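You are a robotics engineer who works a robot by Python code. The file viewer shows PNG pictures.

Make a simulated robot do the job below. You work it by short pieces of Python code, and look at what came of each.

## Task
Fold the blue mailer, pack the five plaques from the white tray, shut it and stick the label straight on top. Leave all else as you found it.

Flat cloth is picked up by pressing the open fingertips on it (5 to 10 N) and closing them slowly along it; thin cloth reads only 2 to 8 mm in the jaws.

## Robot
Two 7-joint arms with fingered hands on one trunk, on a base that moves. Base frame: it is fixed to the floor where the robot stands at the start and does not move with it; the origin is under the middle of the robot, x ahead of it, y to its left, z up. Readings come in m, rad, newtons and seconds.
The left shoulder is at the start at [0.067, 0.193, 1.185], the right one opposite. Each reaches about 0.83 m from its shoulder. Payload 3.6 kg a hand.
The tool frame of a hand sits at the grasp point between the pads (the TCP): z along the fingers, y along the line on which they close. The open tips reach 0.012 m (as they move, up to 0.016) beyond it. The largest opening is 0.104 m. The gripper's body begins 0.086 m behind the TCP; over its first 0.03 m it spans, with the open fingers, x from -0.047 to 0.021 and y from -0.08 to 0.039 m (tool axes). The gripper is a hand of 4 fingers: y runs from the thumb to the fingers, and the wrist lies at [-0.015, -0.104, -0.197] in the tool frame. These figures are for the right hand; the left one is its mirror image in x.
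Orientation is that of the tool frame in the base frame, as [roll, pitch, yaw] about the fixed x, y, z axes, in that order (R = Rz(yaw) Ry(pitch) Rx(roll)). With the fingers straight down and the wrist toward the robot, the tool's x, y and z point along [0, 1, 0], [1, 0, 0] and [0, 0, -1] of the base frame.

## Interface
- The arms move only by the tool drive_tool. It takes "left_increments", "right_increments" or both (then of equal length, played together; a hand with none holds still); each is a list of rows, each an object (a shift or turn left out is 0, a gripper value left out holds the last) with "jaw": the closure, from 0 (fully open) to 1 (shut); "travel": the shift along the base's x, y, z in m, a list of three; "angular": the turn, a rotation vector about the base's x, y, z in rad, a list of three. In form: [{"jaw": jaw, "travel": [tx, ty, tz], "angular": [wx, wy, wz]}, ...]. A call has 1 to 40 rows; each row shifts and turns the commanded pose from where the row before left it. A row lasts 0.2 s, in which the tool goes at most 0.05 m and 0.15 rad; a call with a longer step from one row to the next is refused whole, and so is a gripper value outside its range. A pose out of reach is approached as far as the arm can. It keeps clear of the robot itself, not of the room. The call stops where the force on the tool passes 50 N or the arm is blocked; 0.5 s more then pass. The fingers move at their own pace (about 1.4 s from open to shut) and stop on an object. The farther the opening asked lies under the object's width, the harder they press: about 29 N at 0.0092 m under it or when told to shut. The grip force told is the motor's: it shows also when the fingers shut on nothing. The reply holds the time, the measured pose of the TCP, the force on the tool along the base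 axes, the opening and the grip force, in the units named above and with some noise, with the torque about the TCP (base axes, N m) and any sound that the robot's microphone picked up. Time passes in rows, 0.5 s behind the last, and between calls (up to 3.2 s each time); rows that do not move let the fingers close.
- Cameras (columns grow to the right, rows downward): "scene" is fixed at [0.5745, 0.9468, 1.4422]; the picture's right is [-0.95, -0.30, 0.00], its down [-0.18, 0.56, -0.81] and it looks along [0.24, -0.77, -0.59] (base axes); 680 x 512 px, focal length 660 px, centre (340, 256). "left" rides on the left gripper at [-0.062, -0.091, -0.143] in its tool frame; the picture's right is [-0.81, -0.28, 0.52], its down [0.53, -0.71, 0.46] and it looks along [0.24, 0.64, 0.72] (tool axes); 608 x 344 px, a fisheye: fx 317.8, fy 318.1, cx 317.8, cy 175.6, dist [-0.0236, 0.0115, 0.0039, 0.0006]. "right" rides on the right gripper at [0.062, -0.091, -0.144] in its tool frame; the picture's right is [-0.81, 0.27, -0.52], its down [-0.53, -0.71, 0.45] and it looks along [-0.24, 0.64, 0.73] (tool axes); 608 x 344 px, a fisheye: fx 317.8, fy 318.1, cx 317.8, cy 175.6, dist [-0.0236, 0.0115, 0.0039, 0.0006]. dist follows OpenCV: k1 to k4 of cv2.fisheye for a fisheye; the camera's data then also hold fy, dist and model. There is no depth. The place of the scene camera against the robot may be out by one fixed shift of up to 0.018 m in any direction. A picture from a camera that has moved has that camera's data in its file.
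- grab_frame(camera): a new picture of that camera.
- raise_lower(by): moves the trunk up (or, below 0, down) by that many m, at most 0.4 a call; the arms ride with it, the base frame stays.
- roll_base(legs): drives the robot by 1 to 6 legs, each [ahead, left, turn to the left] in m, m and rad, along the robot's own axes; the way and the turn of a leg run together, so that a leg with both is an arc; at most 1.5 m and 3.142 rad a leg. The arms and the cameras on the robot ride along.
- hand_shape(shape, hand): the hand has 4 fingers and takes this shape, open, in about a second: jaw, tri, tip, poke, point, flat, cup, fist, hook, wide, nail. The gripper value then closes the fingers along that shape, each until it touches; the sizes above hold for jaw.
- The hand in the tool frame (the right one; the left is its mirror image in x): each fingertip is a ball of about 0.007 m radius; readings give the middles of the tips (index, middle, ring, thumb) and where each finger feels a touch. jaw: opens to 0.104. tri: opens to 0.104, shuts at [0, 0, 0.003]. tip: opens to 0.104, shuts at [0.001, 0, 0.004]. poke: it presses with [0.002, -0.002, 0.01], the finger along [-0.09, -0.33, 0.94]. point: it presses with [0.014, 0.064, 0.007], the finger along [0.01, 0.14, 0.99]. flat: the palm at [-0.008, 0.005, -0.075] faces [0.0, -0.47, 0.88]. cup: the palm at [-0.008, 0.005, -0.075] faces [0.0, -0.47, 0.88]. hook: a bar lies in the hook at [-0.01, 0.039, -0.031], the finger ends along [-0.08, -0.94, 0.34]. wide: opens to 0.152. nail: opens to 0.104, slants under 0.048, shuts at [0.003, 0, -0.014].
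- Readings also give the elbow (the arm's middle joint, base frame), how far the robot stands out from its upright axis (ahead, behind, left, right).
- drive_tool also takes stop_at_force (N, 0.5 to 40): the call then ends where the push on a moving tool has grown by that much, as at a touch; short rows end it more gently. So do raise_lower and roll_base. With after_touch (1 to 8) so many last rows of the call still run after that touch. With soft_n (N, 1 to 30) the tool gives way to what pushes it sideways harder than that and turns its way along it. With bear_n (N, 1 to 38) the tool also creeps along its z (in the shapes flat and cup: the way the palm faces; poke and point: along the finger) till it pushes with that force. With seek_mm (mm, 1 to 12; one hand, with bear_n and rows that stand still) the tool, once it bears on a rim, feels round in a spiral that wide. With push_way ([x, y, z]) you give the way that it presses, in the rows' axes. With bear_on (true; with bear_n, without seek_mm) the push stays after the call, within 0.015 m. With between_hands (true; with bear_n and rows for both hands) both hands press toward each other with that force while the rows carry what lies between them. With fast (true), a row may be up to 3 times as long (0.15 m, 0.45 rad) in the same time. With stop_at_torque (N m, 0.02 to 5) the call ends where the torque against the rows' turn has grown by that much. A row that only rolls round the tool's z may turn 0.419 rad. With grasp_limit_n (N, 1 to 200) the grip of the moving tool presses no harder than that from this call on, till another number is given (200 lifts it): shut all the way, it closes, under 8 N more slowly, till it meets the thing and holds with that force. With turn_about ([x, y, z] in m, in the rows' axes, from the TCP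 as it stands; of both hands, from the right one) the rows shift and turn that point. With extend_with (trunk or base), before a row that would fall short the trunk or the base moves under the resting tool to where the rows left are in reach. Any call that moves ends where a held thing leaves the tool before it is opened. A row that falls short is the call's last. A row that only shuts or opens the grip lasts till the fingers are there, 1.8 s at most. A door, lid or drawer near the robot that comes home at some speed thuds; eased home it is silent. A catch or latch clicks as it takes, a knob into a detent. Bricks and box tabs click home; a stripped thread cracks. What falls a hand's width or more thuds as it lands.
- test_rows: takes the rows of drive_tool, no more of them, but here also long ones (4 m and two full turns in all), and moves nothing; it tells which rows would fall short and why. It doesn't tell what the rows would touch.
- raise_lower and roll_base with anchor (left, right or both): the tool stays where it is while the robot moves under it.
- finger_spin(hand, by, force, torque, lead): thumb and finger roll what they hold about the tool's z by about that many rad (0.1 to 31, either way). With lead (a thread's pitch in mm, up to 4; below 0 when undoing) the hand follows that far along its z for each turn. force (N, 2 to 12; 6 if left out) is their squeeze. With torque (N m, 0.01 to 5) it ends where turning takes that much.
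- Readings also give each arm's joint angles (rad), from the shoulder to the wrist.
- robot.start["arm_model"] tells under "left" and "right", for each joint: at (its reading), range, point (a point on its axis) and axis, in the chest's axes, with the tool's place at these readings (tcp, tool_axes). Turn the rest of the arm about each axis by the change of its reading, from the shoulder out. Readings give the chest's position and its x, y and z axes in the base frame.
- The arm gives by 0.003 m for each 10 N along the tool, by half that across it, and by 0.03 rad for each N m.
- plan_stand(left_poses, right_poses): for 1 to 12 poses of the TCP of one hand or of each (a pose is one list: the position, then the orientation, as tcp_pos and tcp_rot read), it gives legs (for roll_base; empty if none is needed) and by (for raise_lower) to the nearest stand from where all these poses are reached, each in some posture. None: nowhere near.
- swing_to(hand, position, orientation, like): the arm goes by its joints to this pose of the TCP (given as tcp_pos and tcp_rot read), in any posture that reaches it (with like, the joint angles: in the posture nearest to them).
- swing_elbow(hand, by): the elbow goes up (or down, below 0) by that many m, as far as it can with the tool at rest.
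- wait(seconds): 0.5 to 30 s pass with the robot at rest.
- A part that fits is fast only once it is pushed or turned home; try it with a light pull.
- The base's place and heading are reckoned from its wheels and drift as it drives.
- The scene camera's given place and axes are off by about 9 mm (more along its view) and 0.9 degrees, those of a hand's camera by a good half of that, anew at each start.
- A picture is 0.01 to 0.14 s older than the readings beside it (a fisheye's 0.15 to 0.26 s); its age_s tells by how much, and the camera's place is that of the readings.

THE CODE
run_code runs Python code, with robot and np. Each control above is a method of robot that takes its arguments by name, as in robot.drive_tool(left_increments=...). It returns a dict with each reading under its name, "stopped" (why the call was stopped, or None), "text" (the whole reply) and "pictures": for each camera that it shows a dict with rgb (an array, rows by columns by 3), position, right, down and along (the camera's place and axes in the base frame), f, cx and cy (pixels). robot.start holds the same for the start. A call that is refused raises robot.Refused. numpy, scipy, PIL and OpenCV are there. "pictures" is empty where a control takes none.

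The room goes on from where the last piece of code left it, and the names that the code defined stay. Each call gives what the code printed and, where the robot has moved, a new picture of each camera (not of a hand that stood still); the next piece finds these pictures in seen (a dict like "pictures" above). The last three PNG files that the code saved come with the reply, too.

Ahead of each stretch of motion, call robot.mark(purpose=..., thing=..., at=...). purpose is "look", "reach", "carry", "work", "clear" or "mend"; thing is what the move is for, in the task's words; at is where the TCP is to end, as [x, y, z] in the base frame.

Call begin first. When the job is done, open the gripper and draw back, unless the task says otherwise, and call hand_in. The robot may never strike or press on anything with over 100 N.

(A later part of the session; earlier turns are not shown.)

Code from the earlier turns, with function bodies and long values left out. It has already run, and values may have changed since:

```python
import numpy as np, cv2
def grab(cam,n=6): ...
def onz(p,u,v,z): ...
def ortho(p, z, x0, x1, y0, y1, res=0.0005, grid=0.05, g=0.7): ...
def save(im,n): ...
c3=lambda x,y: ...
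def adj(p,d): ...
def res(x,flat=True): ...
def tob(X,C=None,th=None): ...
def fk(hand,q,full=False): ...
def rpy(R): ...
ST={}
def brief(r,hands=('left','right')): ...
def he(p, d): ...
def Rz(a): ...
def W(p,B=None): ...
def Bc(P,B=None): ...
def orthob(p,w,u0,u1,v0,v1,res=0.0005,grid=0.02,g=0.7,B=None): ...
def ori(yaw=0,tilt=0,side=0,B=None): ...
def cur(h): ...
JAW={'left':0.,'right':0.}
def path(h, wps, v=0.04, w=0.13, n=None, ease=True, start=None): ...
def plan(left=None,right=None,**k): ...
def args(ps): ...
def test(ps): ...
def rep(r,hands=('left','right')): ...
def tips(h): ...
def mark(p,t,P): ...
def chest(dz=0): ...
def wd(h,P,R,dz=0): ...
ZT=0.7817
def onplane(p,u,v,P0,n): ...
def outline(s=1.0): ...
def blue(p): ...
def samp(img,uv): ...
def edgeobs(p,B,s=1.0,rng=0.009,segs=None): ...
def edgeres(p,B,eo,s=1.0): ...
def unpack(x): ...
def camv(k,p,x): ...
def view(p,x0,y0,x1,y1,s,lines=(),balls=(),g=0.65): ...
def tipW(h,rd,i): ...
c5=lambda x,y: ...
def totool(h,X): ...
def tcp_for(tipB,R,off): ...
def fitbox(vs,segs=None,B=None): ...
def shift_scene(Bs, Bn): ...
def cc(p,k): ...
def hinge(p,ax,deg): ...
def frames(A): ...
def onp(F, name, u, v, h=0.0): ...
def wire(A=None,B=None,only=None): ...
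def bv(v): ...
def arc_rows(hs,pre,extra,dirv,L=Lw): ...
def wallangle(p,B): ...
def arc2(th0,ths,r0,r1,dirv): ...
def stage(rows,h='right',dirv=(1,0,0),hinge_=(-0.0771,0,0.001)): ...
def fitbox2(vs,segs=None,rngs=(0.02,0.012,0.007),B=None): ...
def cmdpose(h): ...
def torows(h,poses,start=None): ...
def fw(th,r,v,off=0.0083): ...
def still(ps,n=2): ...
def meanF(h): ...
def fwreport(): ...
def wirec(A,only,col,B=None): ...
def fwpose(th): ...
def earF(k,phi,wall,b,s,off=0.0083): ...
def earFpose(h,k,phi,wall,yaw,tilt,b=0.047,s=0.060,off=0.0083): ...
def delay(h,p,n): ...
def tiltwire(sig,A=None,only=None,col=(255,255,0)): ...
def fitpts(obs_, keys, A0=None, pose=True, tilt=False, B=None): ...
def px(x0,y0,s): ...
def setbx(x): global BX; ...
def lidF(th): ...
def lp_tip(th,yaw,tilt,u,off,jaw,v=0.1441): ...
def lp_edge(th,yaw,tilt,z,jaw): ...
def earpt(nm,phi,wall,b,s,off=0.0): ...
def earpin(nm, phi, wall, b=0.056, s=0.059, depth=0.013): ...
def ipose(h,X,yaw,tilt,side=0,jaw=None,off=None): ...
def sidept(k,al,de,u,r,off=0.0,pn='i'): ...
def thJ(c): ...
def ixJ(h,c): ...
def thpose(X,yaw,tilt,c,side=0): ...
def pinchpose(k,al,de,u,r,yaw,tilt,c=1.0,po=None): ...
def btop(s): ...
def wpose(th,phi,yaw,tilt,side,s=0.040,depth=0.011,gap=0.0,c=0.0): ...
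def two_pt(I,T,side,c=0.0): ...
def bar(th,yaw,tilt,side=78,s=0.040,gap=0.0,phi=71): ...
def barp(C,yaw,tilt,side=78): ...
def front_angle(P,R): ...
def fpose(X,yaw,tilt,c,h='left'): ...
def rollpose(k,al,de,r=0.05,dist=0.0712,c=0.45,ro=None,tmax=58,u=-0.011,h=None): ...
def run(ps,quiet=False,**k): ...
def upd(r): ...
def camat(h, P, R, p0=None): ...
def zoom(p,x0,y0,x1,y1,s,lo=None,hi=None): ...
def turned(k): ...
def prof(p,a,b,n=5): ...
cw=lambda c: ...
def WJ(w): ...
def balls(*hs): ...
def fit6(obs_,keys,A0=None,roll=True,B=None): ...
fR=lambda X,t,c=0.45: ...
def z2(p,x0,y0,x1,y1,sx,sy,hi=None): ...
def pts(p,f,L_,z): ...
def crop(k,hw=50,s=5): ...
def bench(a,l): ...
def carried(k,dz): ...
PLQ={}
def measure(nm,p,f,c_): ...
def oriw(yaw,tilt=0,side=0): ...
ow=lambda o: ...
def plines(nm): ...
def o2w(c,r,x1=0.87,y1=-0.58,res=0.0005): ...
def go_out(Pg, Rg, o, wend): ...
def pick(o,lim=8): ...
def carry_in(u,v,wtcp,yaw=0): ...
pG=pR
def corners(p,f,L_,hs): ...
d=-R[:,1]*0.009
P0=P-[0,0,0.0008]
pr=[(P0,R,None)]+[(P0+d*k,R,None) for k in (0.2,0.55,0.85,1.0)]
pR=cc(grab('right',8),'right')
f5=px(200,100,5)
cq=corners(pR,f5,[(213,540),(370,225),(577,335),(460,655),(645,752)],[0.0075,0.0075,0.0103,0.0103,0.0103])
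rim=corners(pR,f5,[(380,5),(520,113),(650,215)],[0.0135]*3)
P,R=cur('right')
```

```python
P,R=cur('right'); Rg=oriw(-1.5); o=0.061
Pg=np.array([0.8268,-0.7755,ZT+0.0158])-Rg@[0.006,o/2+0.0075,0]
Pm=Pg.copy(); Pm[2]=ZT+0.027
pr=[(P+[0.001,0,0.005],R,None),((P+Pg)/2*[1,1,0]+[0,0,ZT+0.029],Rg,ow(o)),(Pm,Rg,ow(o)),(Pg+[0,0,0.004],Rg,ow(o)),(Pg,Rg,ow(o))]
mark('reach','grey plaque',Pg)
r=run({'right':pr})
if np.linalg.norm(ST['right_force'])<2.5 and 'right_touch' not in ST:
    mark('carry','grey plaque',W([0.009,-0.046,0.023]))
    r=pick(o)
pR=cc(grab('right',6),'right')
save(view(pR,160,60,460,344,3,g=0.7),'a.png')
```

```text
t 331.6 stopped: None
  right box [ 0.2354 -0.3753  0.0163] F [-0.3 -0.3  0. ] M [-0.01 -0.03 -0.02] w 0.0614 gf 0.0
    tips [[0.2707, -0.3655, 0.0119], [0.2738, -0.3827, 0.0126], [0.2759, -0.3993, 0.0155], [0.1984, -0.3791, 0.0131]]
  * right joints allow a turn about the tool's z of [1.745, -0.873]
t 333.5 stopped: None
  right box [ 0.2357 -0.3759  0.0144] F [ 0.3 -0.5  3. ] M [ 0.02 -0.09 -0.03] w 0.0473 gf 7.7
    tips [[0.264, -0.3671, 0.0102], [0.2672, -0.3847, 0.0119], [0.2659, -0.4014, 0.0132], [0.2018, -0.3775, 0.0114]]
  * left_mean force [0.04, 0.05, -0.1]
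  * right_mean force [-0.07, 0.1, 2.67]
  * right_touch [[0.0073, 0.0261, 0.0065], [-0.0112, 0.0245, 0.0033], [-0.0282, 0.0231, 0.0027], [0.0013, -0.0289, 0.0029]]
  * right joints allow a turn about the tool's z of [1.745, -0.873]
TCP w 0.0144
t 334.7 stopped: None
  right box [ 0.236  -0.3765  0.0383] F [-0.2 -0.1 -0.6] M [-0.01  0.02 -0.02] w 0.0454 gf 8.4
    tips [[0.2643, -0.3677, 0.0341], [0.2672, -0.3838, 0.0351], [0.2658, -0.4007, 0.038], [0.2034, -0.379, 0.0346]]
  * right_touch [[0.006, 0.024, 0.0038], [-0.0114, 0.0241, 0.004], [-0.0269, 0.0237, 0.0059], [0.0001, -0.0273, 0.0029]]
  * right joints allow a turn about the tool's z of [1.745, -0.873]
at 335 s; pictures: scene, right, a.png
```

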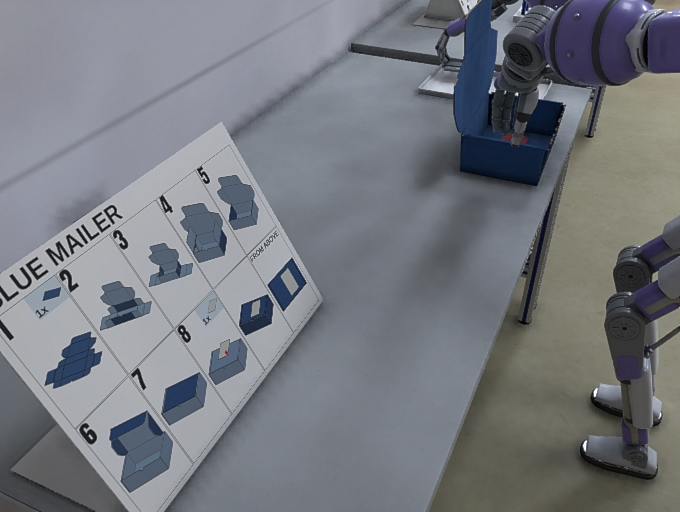

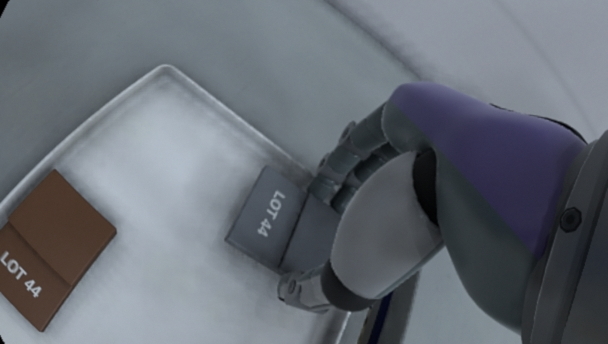

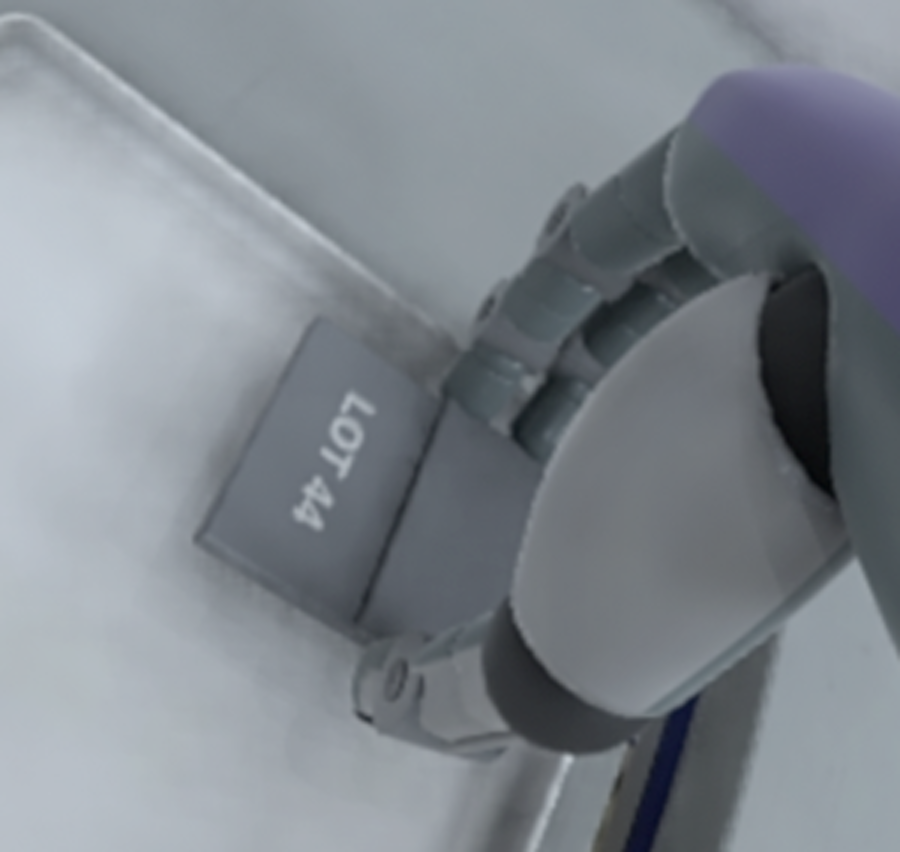

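```python
pT6=pR
pr=carry_in(0.0075,-0.0495,0.0232)
t=test({'right':pr})
if 'every row' in t:
    r=run({'right':pr})
    pR=cc(grab('right',6),'right')
    save(view(pR,60,40,460,344,3,g=0.55),'a.png')
print(corners(pT6,px(0,0,1),[(55,170),(117,231),(41,331)],[0.0105,0.0105,0.0075]).round(4).tolist(),PLQ['brown']['Q'].round(4).tolist())
```

```text
{'right': 21} every row is in reach
right fingertips at the last pose, as now bent (base frame): [[0.632, -0.425, 0.8], [0.631, -0.442, 0.8], [0.626, -0.458, 0.804], [0.57, -0.424, 0.801]]
t 339.0 stopped: None
  right box [ 0.009  -0.0473  0.0251] F [-0.7 -0.3  7.2] M [-0.17 -0.13 -0.03] w 0.046 gf 8.0
    tips [[0.0369, -0.0411, 0.0209], [0.0375, -0.057, 0.0216], [0.0332, -0.0739, 0.0245], [-0.0252, -0.0467, 0.0217]]
  * right_touch [[0.0058, 0.0228, 0.0043], [-0.0098, 0.023, 0.0037], [-0.0271, 0.0225, 0.0061], [0.0007, -0.0296, 0.0034]]
  * right joints allow a turn about the tool's z of [1.047, -4.363]
[[0.7497, -0.6357], [0.7421, -0.6873], [0.6741, -0.6765]] [[0.7515, -0.637], [0.7452, -0.6882], [0.6738, -0.6778], [0.6805, -0.628]]
at 339 s; pictures: scene, right, a.png
```

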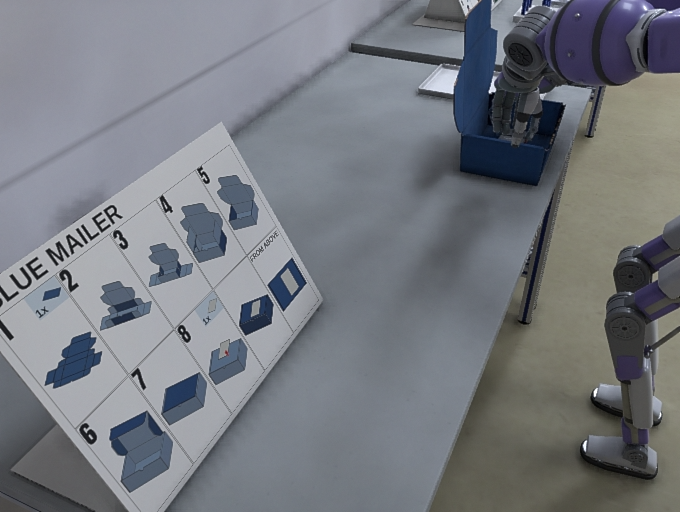

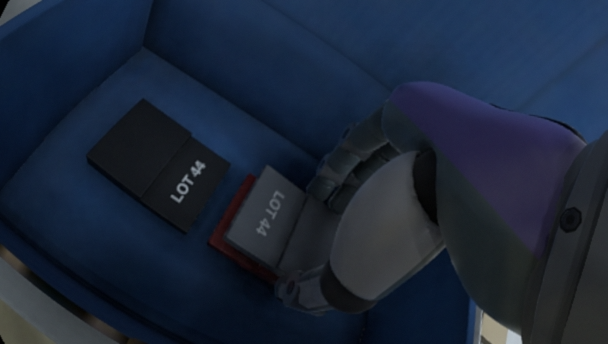

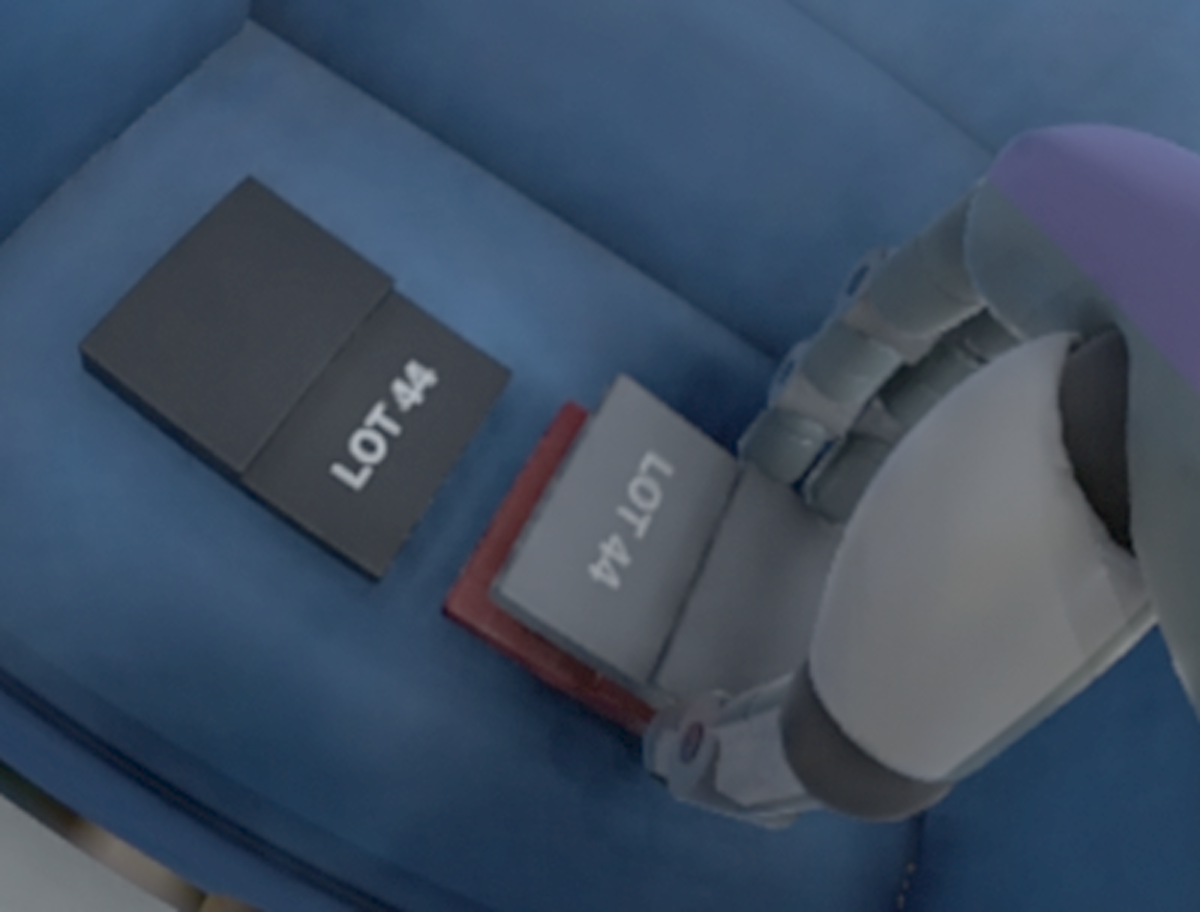

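```python
q=PLQ['brown']; q['C']=np.array([0.7118,-0.6570]); o=0.083
Rg=oriw(-7.8); Pg=np.r_[q['C'],ZT+0.015]+Rg@[0.001,0,0]
pr=go_out(Pg,Rg,o,0.0155)
for P,R,j in pr[6:]: print(Bc(P).round(3),Bc(P+R@[0.021,0.068,-0.04]).round(3))
print(min(wd('right',*p[:2]) for p in pr))
t=test({'right':pr})
```

```text
[ 0.005 -0.141  0.113] [ 0.073 -0.12   0.153]
[ 0.007 -0.181  0.112] [ 0.075 -0.16   0.152]
[ 0.01  -0.218  0.11 ] [ 0.078 -0.197  0.15 ]
[ 0.012 -0.243  0.108] [ 0.08  -0.222  0.148]
[ 0.027 -0.253  0.104] [ 0.095 -0.232  0.144]
[ 0.066 -0.257  0.096] [ 0.134 -0.236  0.136]
[ 0.107 -0.258  0.084] [ 0.176 -0.237  0.124]
[ 0.132 -0.259  0.066] [ 0.2   -0.239  0.106]
[ 0.144 -0.261  0.032] [ 0.212 -0.241  0.072]
[ 0.144 -0.261  0.015] [ 0.212 -0.241  0.055]
0.2587173913034575
{'right': 16} every row is in reach
right fingertips at the last pose, as now bent (base frame): [[0.738, -0.655, 0.793], [0.736, -0.67, 0.794], [0.73, -0.687, 0.797], [0.676, -0.651, 0.794]]
at 339 s; pictures: scene
```

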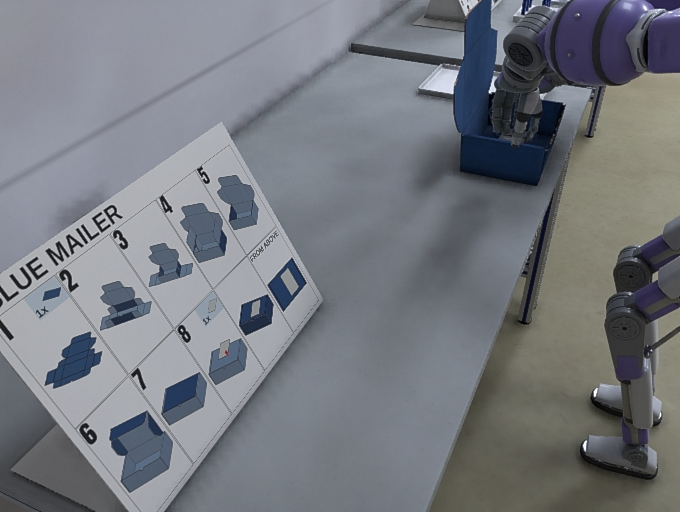

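```python
mark('reach','brown plaque',Pg)
r=run({'right':pr})
pR=cc(grab('right',4),'right'); save(view(pR,160,60,460,344,3,lines=[plines('brown')],g=0.7),'a.png')
if np.linalg.norm(ST['right_force'])<2.5 and 'right_touch' not in ST:
    mark('carry','brown plaque',W([0.002,0.059,0.025]))
    r=pick(o)
    r=upd(robot.wait(seconds=0.5)) if False else r
pR=cc(grab('right',6),'right'); pL=cc(grab('left',6),'left')
save(view(pR,160,60,460,344,3,g=0.7),'b.png'); save(view(pL,260,0,460,220,4,g=0.5),'c.png')
```

```text
t 342.6 stopped: None
  right box [ 0.1427 -0.2638  0.0145] F [-1.4 -0.1  1.6] M [-0.01 -0.1   0.03] w 0.0848 gf 0.1
    tips [[0.192, -0.2586, 0.0107], [0.1913, -0.2758, 0.0101], [0.192, -0.2922, 0.0146], [0.0932, -0.2632, 0.0121]]
  * right_touch [None, [-0.0093, 0.05, 0.0116], None, None]
  * right joints allow a turn about the tool's z of [2.618, -2.443]
at 343 s; pictures: scene, right, a.png, b.png, c.png
```

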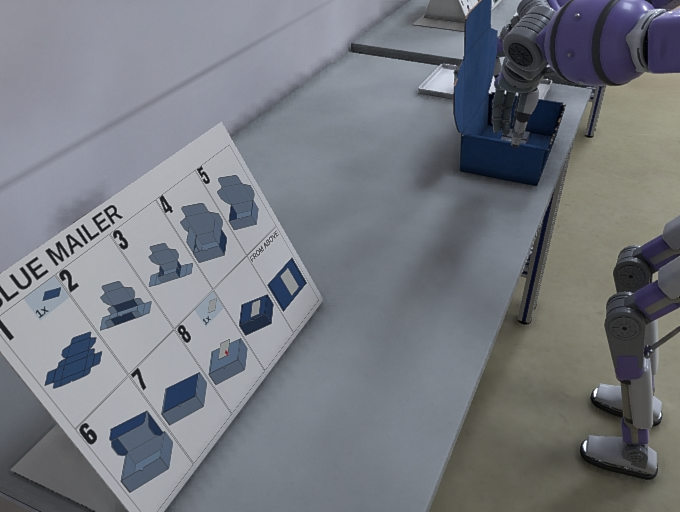

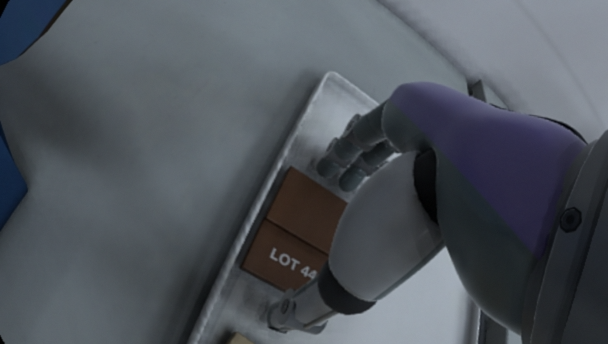

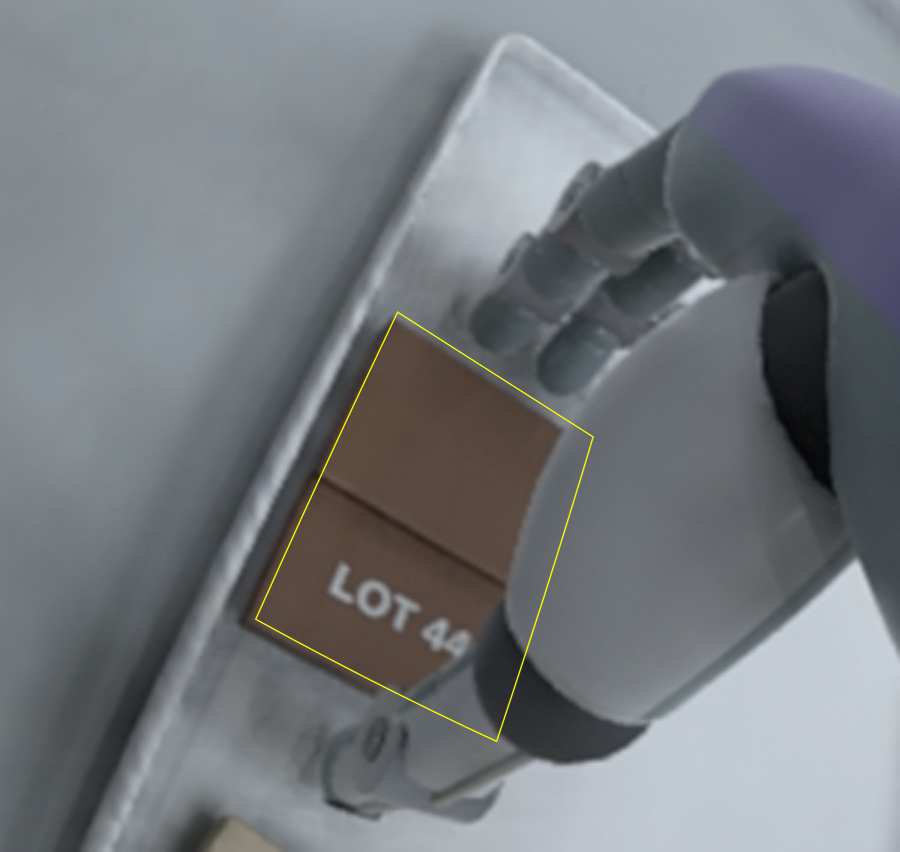

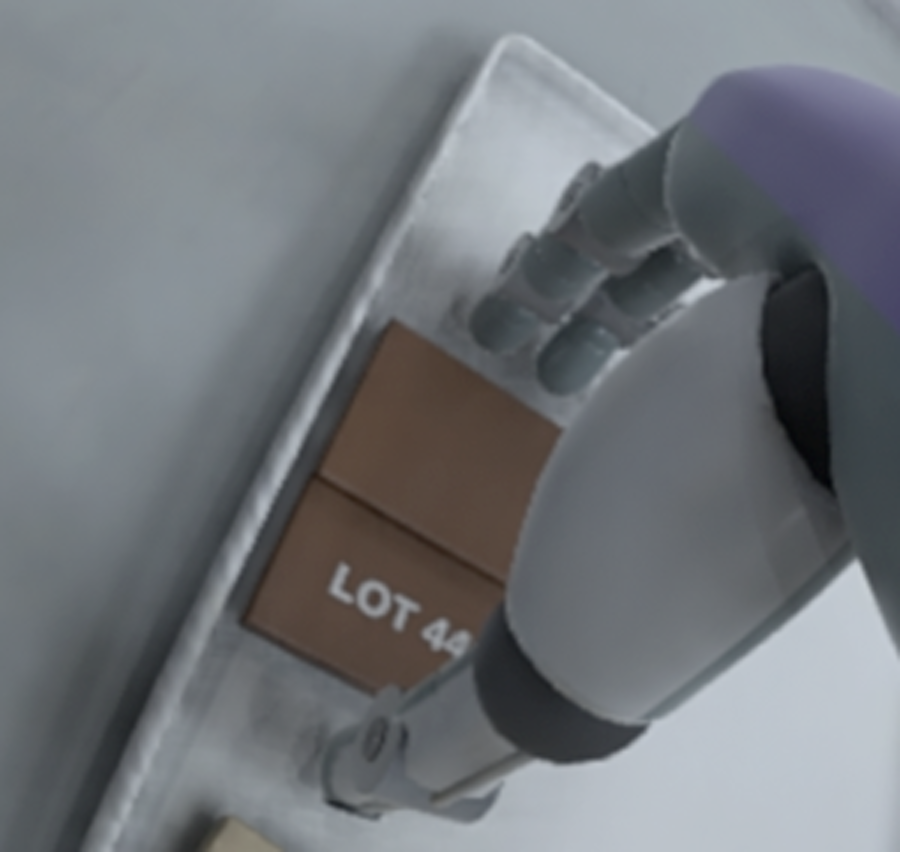

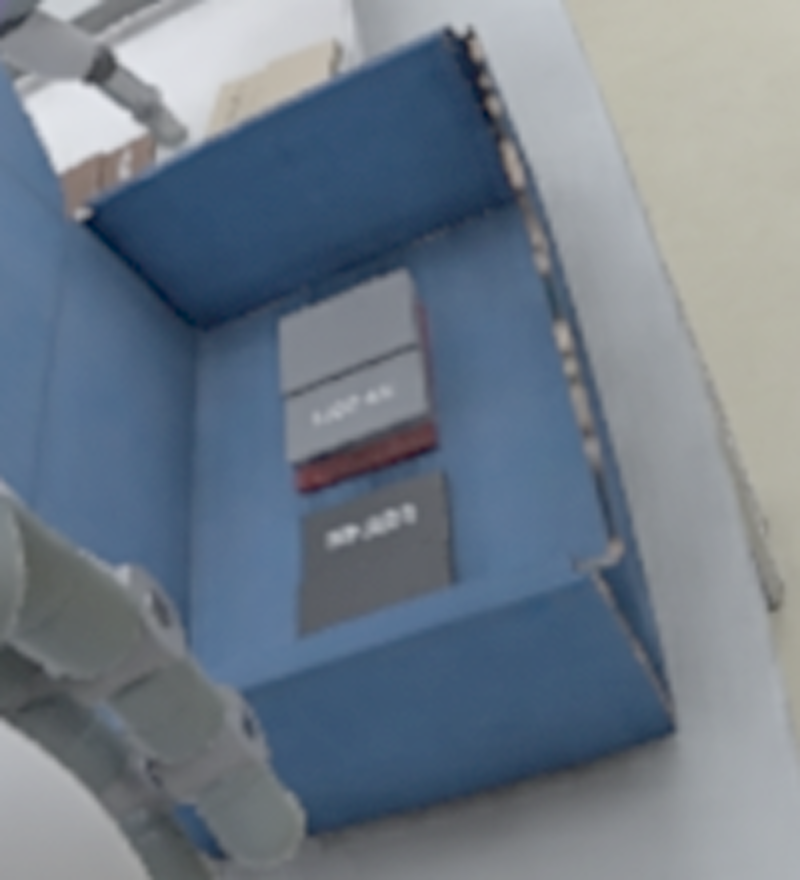

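```python
P,R=cur('right'); P=P+np.array(bv([0,0.003,0]))
mark('carry','brown plaque',W([0.002,0.059,0.025]))
r=run({'right':[(P,R,JAW['right'])]*2+[(P,R,1.0)]*4},bear_n=4,grasp_limit_n=8)
if not r['stopped']:
    P,R=cmdpose('right')
    r=run({'right':[(P+[0,0,z_],R,1.0) for z_ in (0.003,0.009,0.016,0.02,0.02,0.02)]})
pR=cc(grab('right',6),'right'); pL=cc(grab('left',10),'left')
save(view(pR,160,60,460,344,3,g=0.7),'b.png'); save(zoom(pL,255,0,355,60,10),'c.png')
```

```text
t 344.9 stopped: None
  right box [ 0.1437 -0.2607  0.0145] F [-0.5  0.7  5.5] M [-0.01 -0.06  0.01] w 0.0659 gf 7.6
    tips [[0.1824, -0.2549, 0.01], [0.1821, -0.2726, 0.0108], [0.1799, -0.2893, 0.0147], [0.1019, -0.2606, 0.0106]]
  * left_mean force [0.0, 0.13, 0.0]
  * right_mean force [0.44, -0.47, 3.82]
  * right_touch [[0.0072, 0.0347, 0.0061], [-0.0097, 0.0354, 0.0084], [-0.0272, 0.032, 0.0033], [0.0008, -0.0366, 0.0052]]
  * right joints allow a turn about the tool's z of [2.618, -2.443]
t 346.3 stopped: None
  right box [ 0.1411 -0.2608  0.0326] F [-0.3  0.3  1. ] M [-0.02 -0.03 -0.03] w 0.0556 gf 7.7
    tips [[0.1757, -0.2551, 0.0277], [0.1748, -0.272, 0.028], [0.1744, -0.2894, 0.0329], [0.1032, -0.2594, 0.0305]]
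  * left_mean force [-0.35, 0.08, -0.04]
  * right_mean force [0.03, -0.12, -0.02]
  * right_touch [[0.0054, 0.0288, 0.0041], [-0.0115, 0.0282, 0.0035], [-0.0259, 0.028, 0.0018], [-0.0045, -0.0404, 0.0113]]
  * right joints allow a turn about the tool's z of [1.222, -2.618]
at 346 s; pictures: scene, right, b.png, c.png
```

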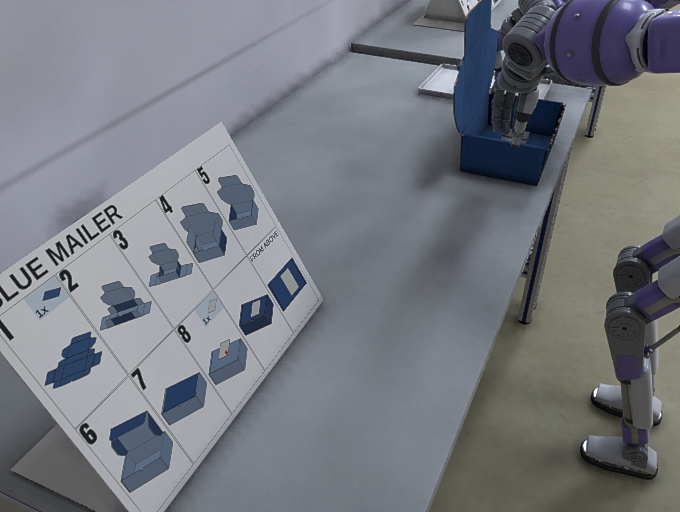

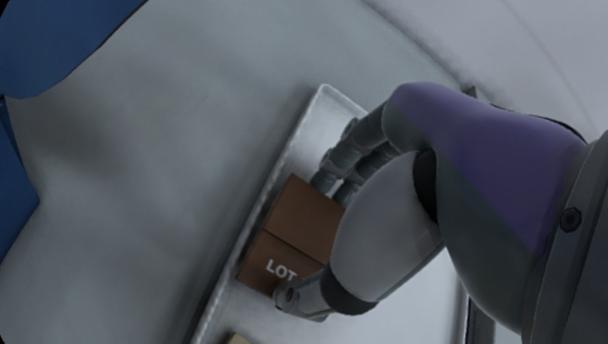

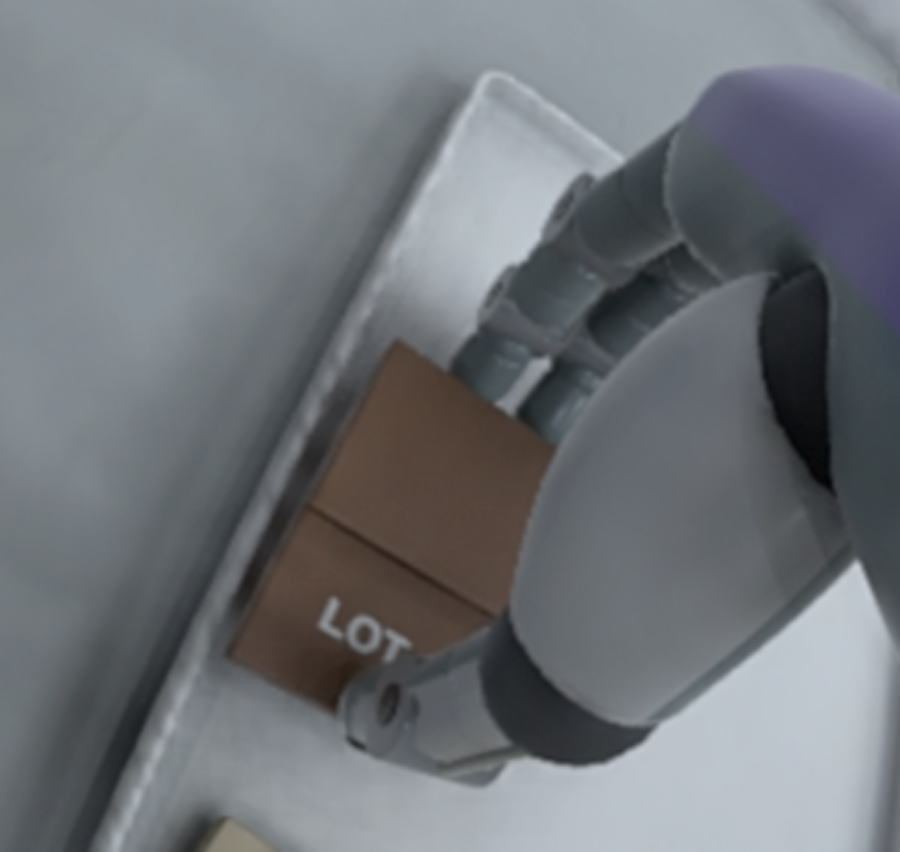

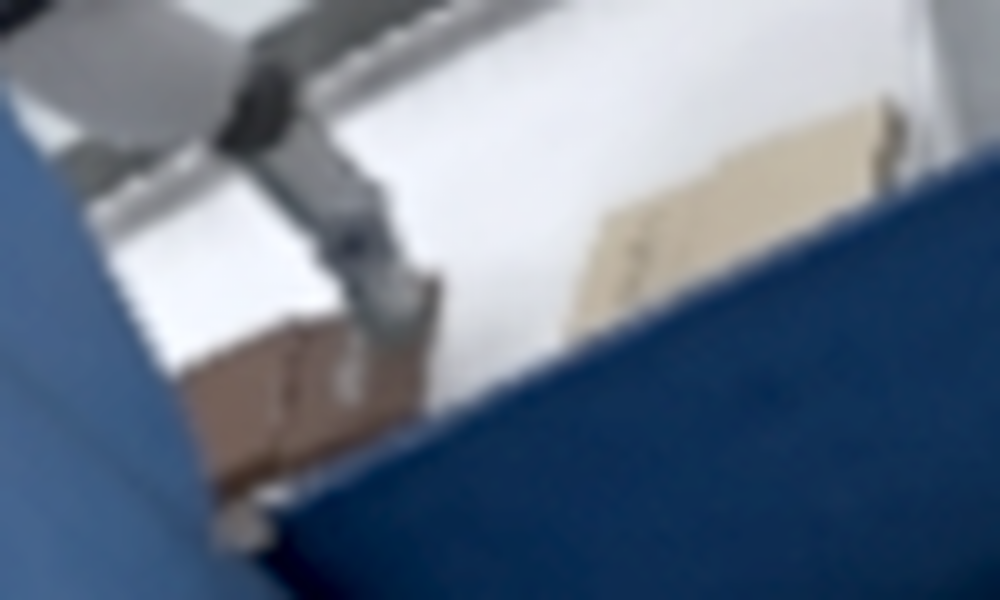

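```python
pa_=pR; print(ST['right_fingertips'])
r=upd(robot.wait(seconds=1.5)); rep(r,['right']); print(ST['right_fingertips'])
pR=cc(grab('right',12),'right')
save(np.hstack([zoom(p,225,235,325,325,6) for p in(pa_,pR)]),'a.png')
```

```text
[[0.0062, 0.0345, 0.0048], [-0.0107, 0.0338, 0.0045], [-0.0281, 0.0337, -0.0004], [0.0009, -0.0379, 0.0022]]
t 347.8 stopped: None
  right box [ 0.1411 -0.2608  0.0325] F [ 0.1  0.  -0.7] M [-0.01 -0.02 -0.04] w 0.0555 gf 7.7
    tips [[0.1757, -0.2551, 0.0276], [0.1748, -0.272, 0.0279], [0.1744, -0.2894, 0.0328], [0.1032, -0.2594, 0.0304]]
  * left_mean force [-0.16, -0.05, 0.08]
  * right_mean force [-0.14, 0.16, -0.43]
  * right_touch [[0.0059, 0.0289, 0.0043], [-0.0109, 0.0276, 0.0039], [-0.0258, 0.0275, 0.0025], [-0.0045, -0.0411, 0.0112]]
[[0.0062, 0.0345, 0.0048], [-0.0107, 0.0338, 0.0045], [-0.0281, 0.0337, -0.0004], [0.0009, -0.0379, 0.0022]]
at 348 s; pictures: scene, a.png
```

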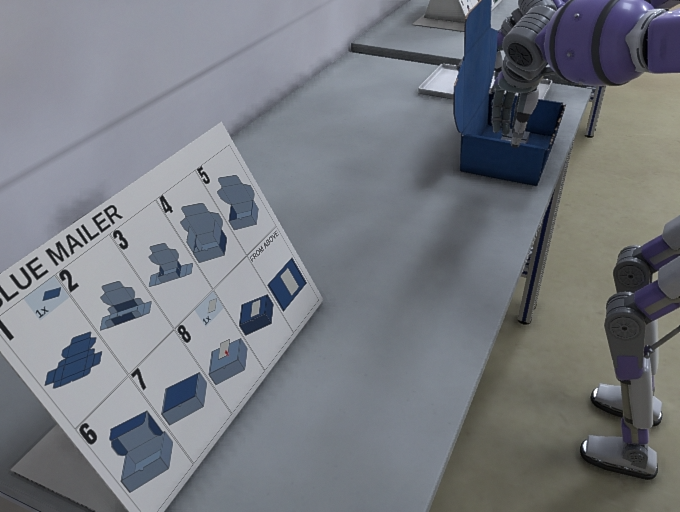

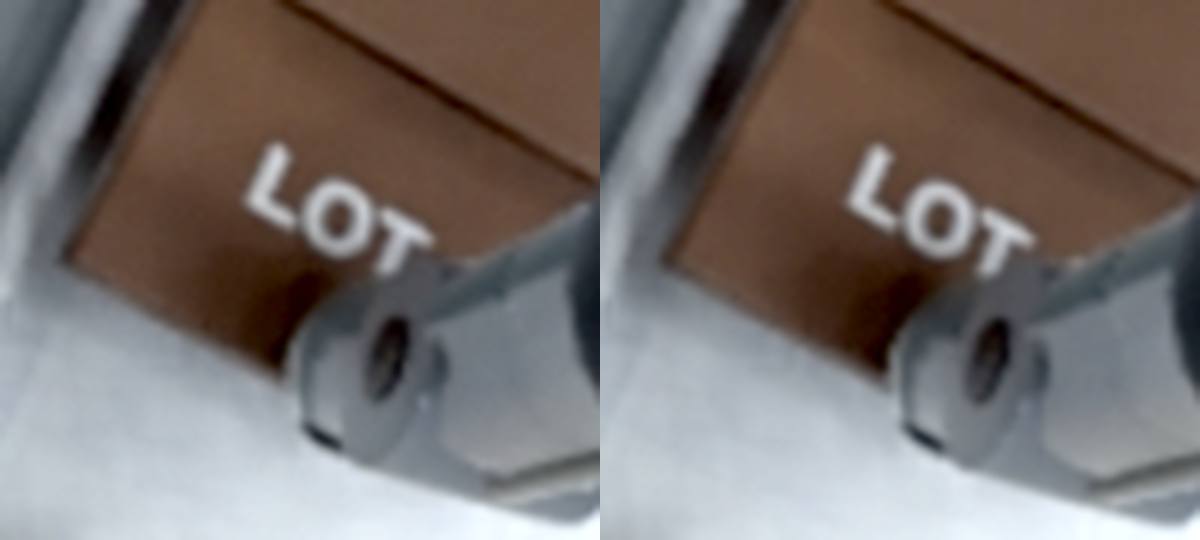

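```python
import inspect
print(PLQ)
pS=cc(grab('scene'),'scene'); pR=cc(grab('right'),'right'); pL=cc(grab('left'),'left')
```

```text
{'tan': {'Q': array([[ 0.5835, -0.6125],
       [ 0.567 , -0.661 ],
       [ 0.6315, -0.682 ],
       [ 0.6475, -0.6335]]), 'C': array([ 0.6074, -0.6473]), 'ang': np.float64(2.8256899857470397)}, 'black': {'Q': array([[ 0.6164, -0.6978],
       [ 0.6579, -0.7296],
       [ 0.6155, -0.7839],
       [ 0.5751, -0.7519]]), 'C': array([ 0.6162, -0.7408]), 'ang': np.float64(0.9143848377816822)}, 'brown': {'Q': array([[ 0.7515, -0.637 ],
       [ 0.7452, -0.6883],
       [ 0.6737, -0.6777],
       [ 0.6805, -0.628 ]]), 'C': array([ 0.7118, -0.657 ]), 'ang': np.float64(-0.13599741803738516)}, 'red': {'Q': array([[ 0.7635, -0.7782],
       [ 0.7205, -0.805 ],
       [ 0.681 , -0.7425],
       [ 0.7243, -0.7167]]), 'C': array([ 0.7223, -0.7606]), 'ang': np.float64(-1.0049808278527694)}, 'grey': {'Q': array([[ 0.8342, -0.814 ],
       [ 0.7812, -0.813 ],
       [ 0.7785, -0.7397],
       [ 0.8322, -0.742 ]]), 'C': array([ 0.8066, -0.7772]), 'ang': np.float64(-1.538105739452543)}}
at 348 s; pictures: none, as the robot has not moved
```

```python
from PIL import Image
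Image.fromarray(view(pS,0,0,680,512,1.6)).save('a1.png')
Image.fromarray(view(pR,0,0,608,344,2)).save('a2.png')
Image.fromarray(view(pL,0,0,608,344,2)).save('a3.png')
```

```text
at 348 s; pictures: a1.png, a2.png, a3.png
```

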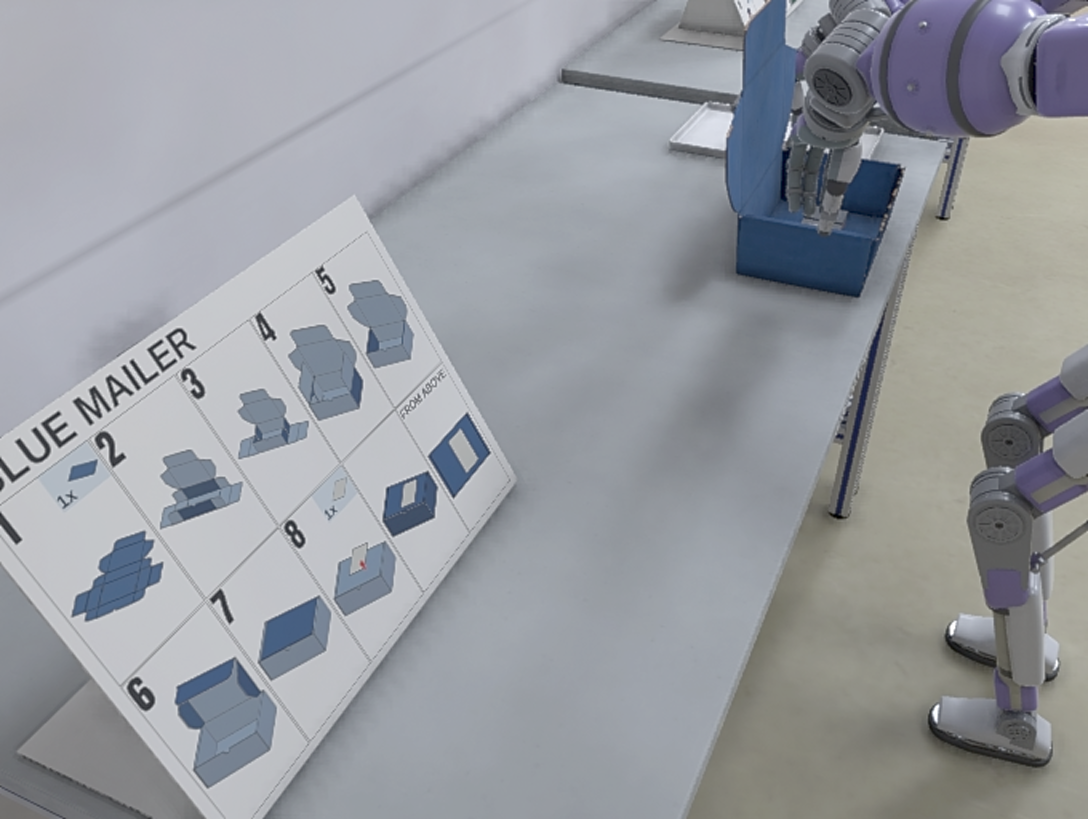

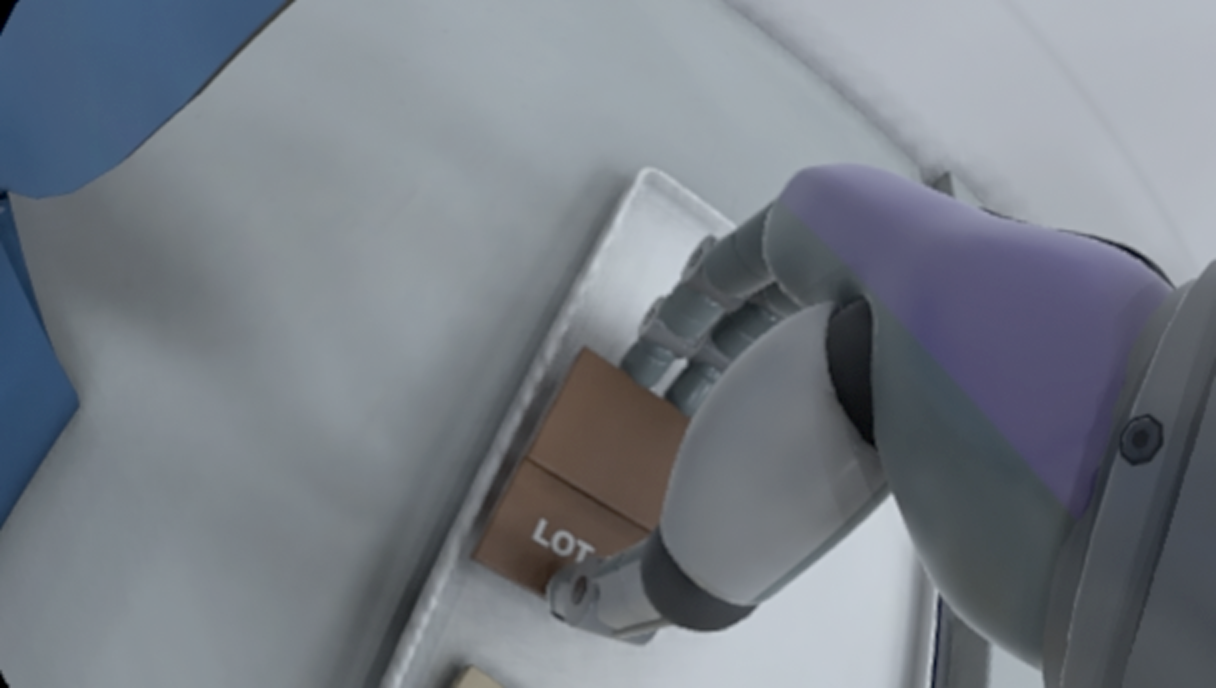

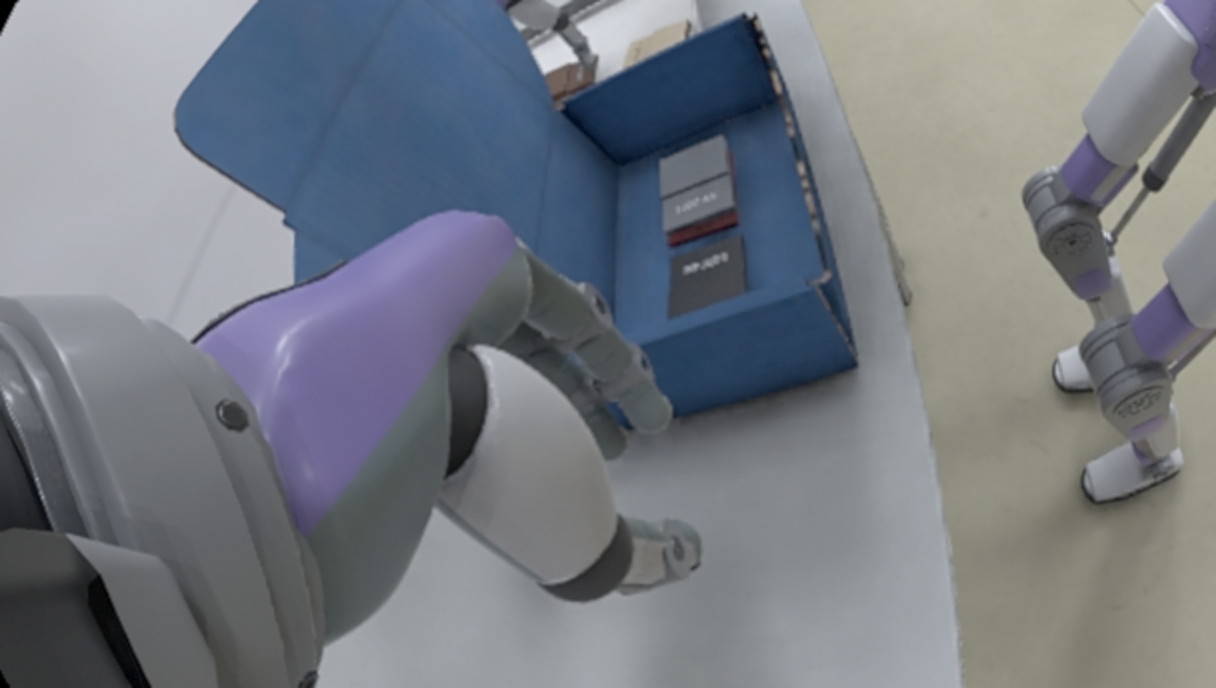

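```python
ps={'right':carry_in(0.005,0.056,0.027)}
test(ps)
mark('carry','brown plaque',ps['right'][-1][0])
r=run(ps)
pR=cc(grab('right'),'right'); pL=cc(grab('left'),'left')
save(view(pR,0,0,608,344,2),'a2.png'); save(view(pL,250,0,480,230,4),'a3.png')
```

```text
{'right': 20} every row is in reach
right fingertips at the last pose, as now bent (base frame): [[0.65, -0.323, 0.804], [0.648, -0.34, 0.804], [0.644, -0.356, 0.808], [0.577, -0.32, 0.806]]
t 351.9 stopped: None
  right box [0.0045 0.0563 0.0258] F [-0.8  0.4  0.5] M [0.02 0.04 0.01] w 0.0551 gf 7.9
    tips [[0.0371, 0.0632, 0.0217], [0.0383, 0.0458, 0.0212], [0.0383, 0.0284, 0.0262], [-0.0334, 0.0571, 0.0237]]
  * right_touch [[0.0059, 0.0292, 0.0034], [-0.0113, 0.0276, 0.0037], [-0.0261, 0.0279, 0.0014], [-0.0044, -0.0409, 0.0111]]
  * right joints allow a turn about the tool's z of [0.524, -3.316]
at 352 s; pictures: scene, right, a2.png, a3.png
```

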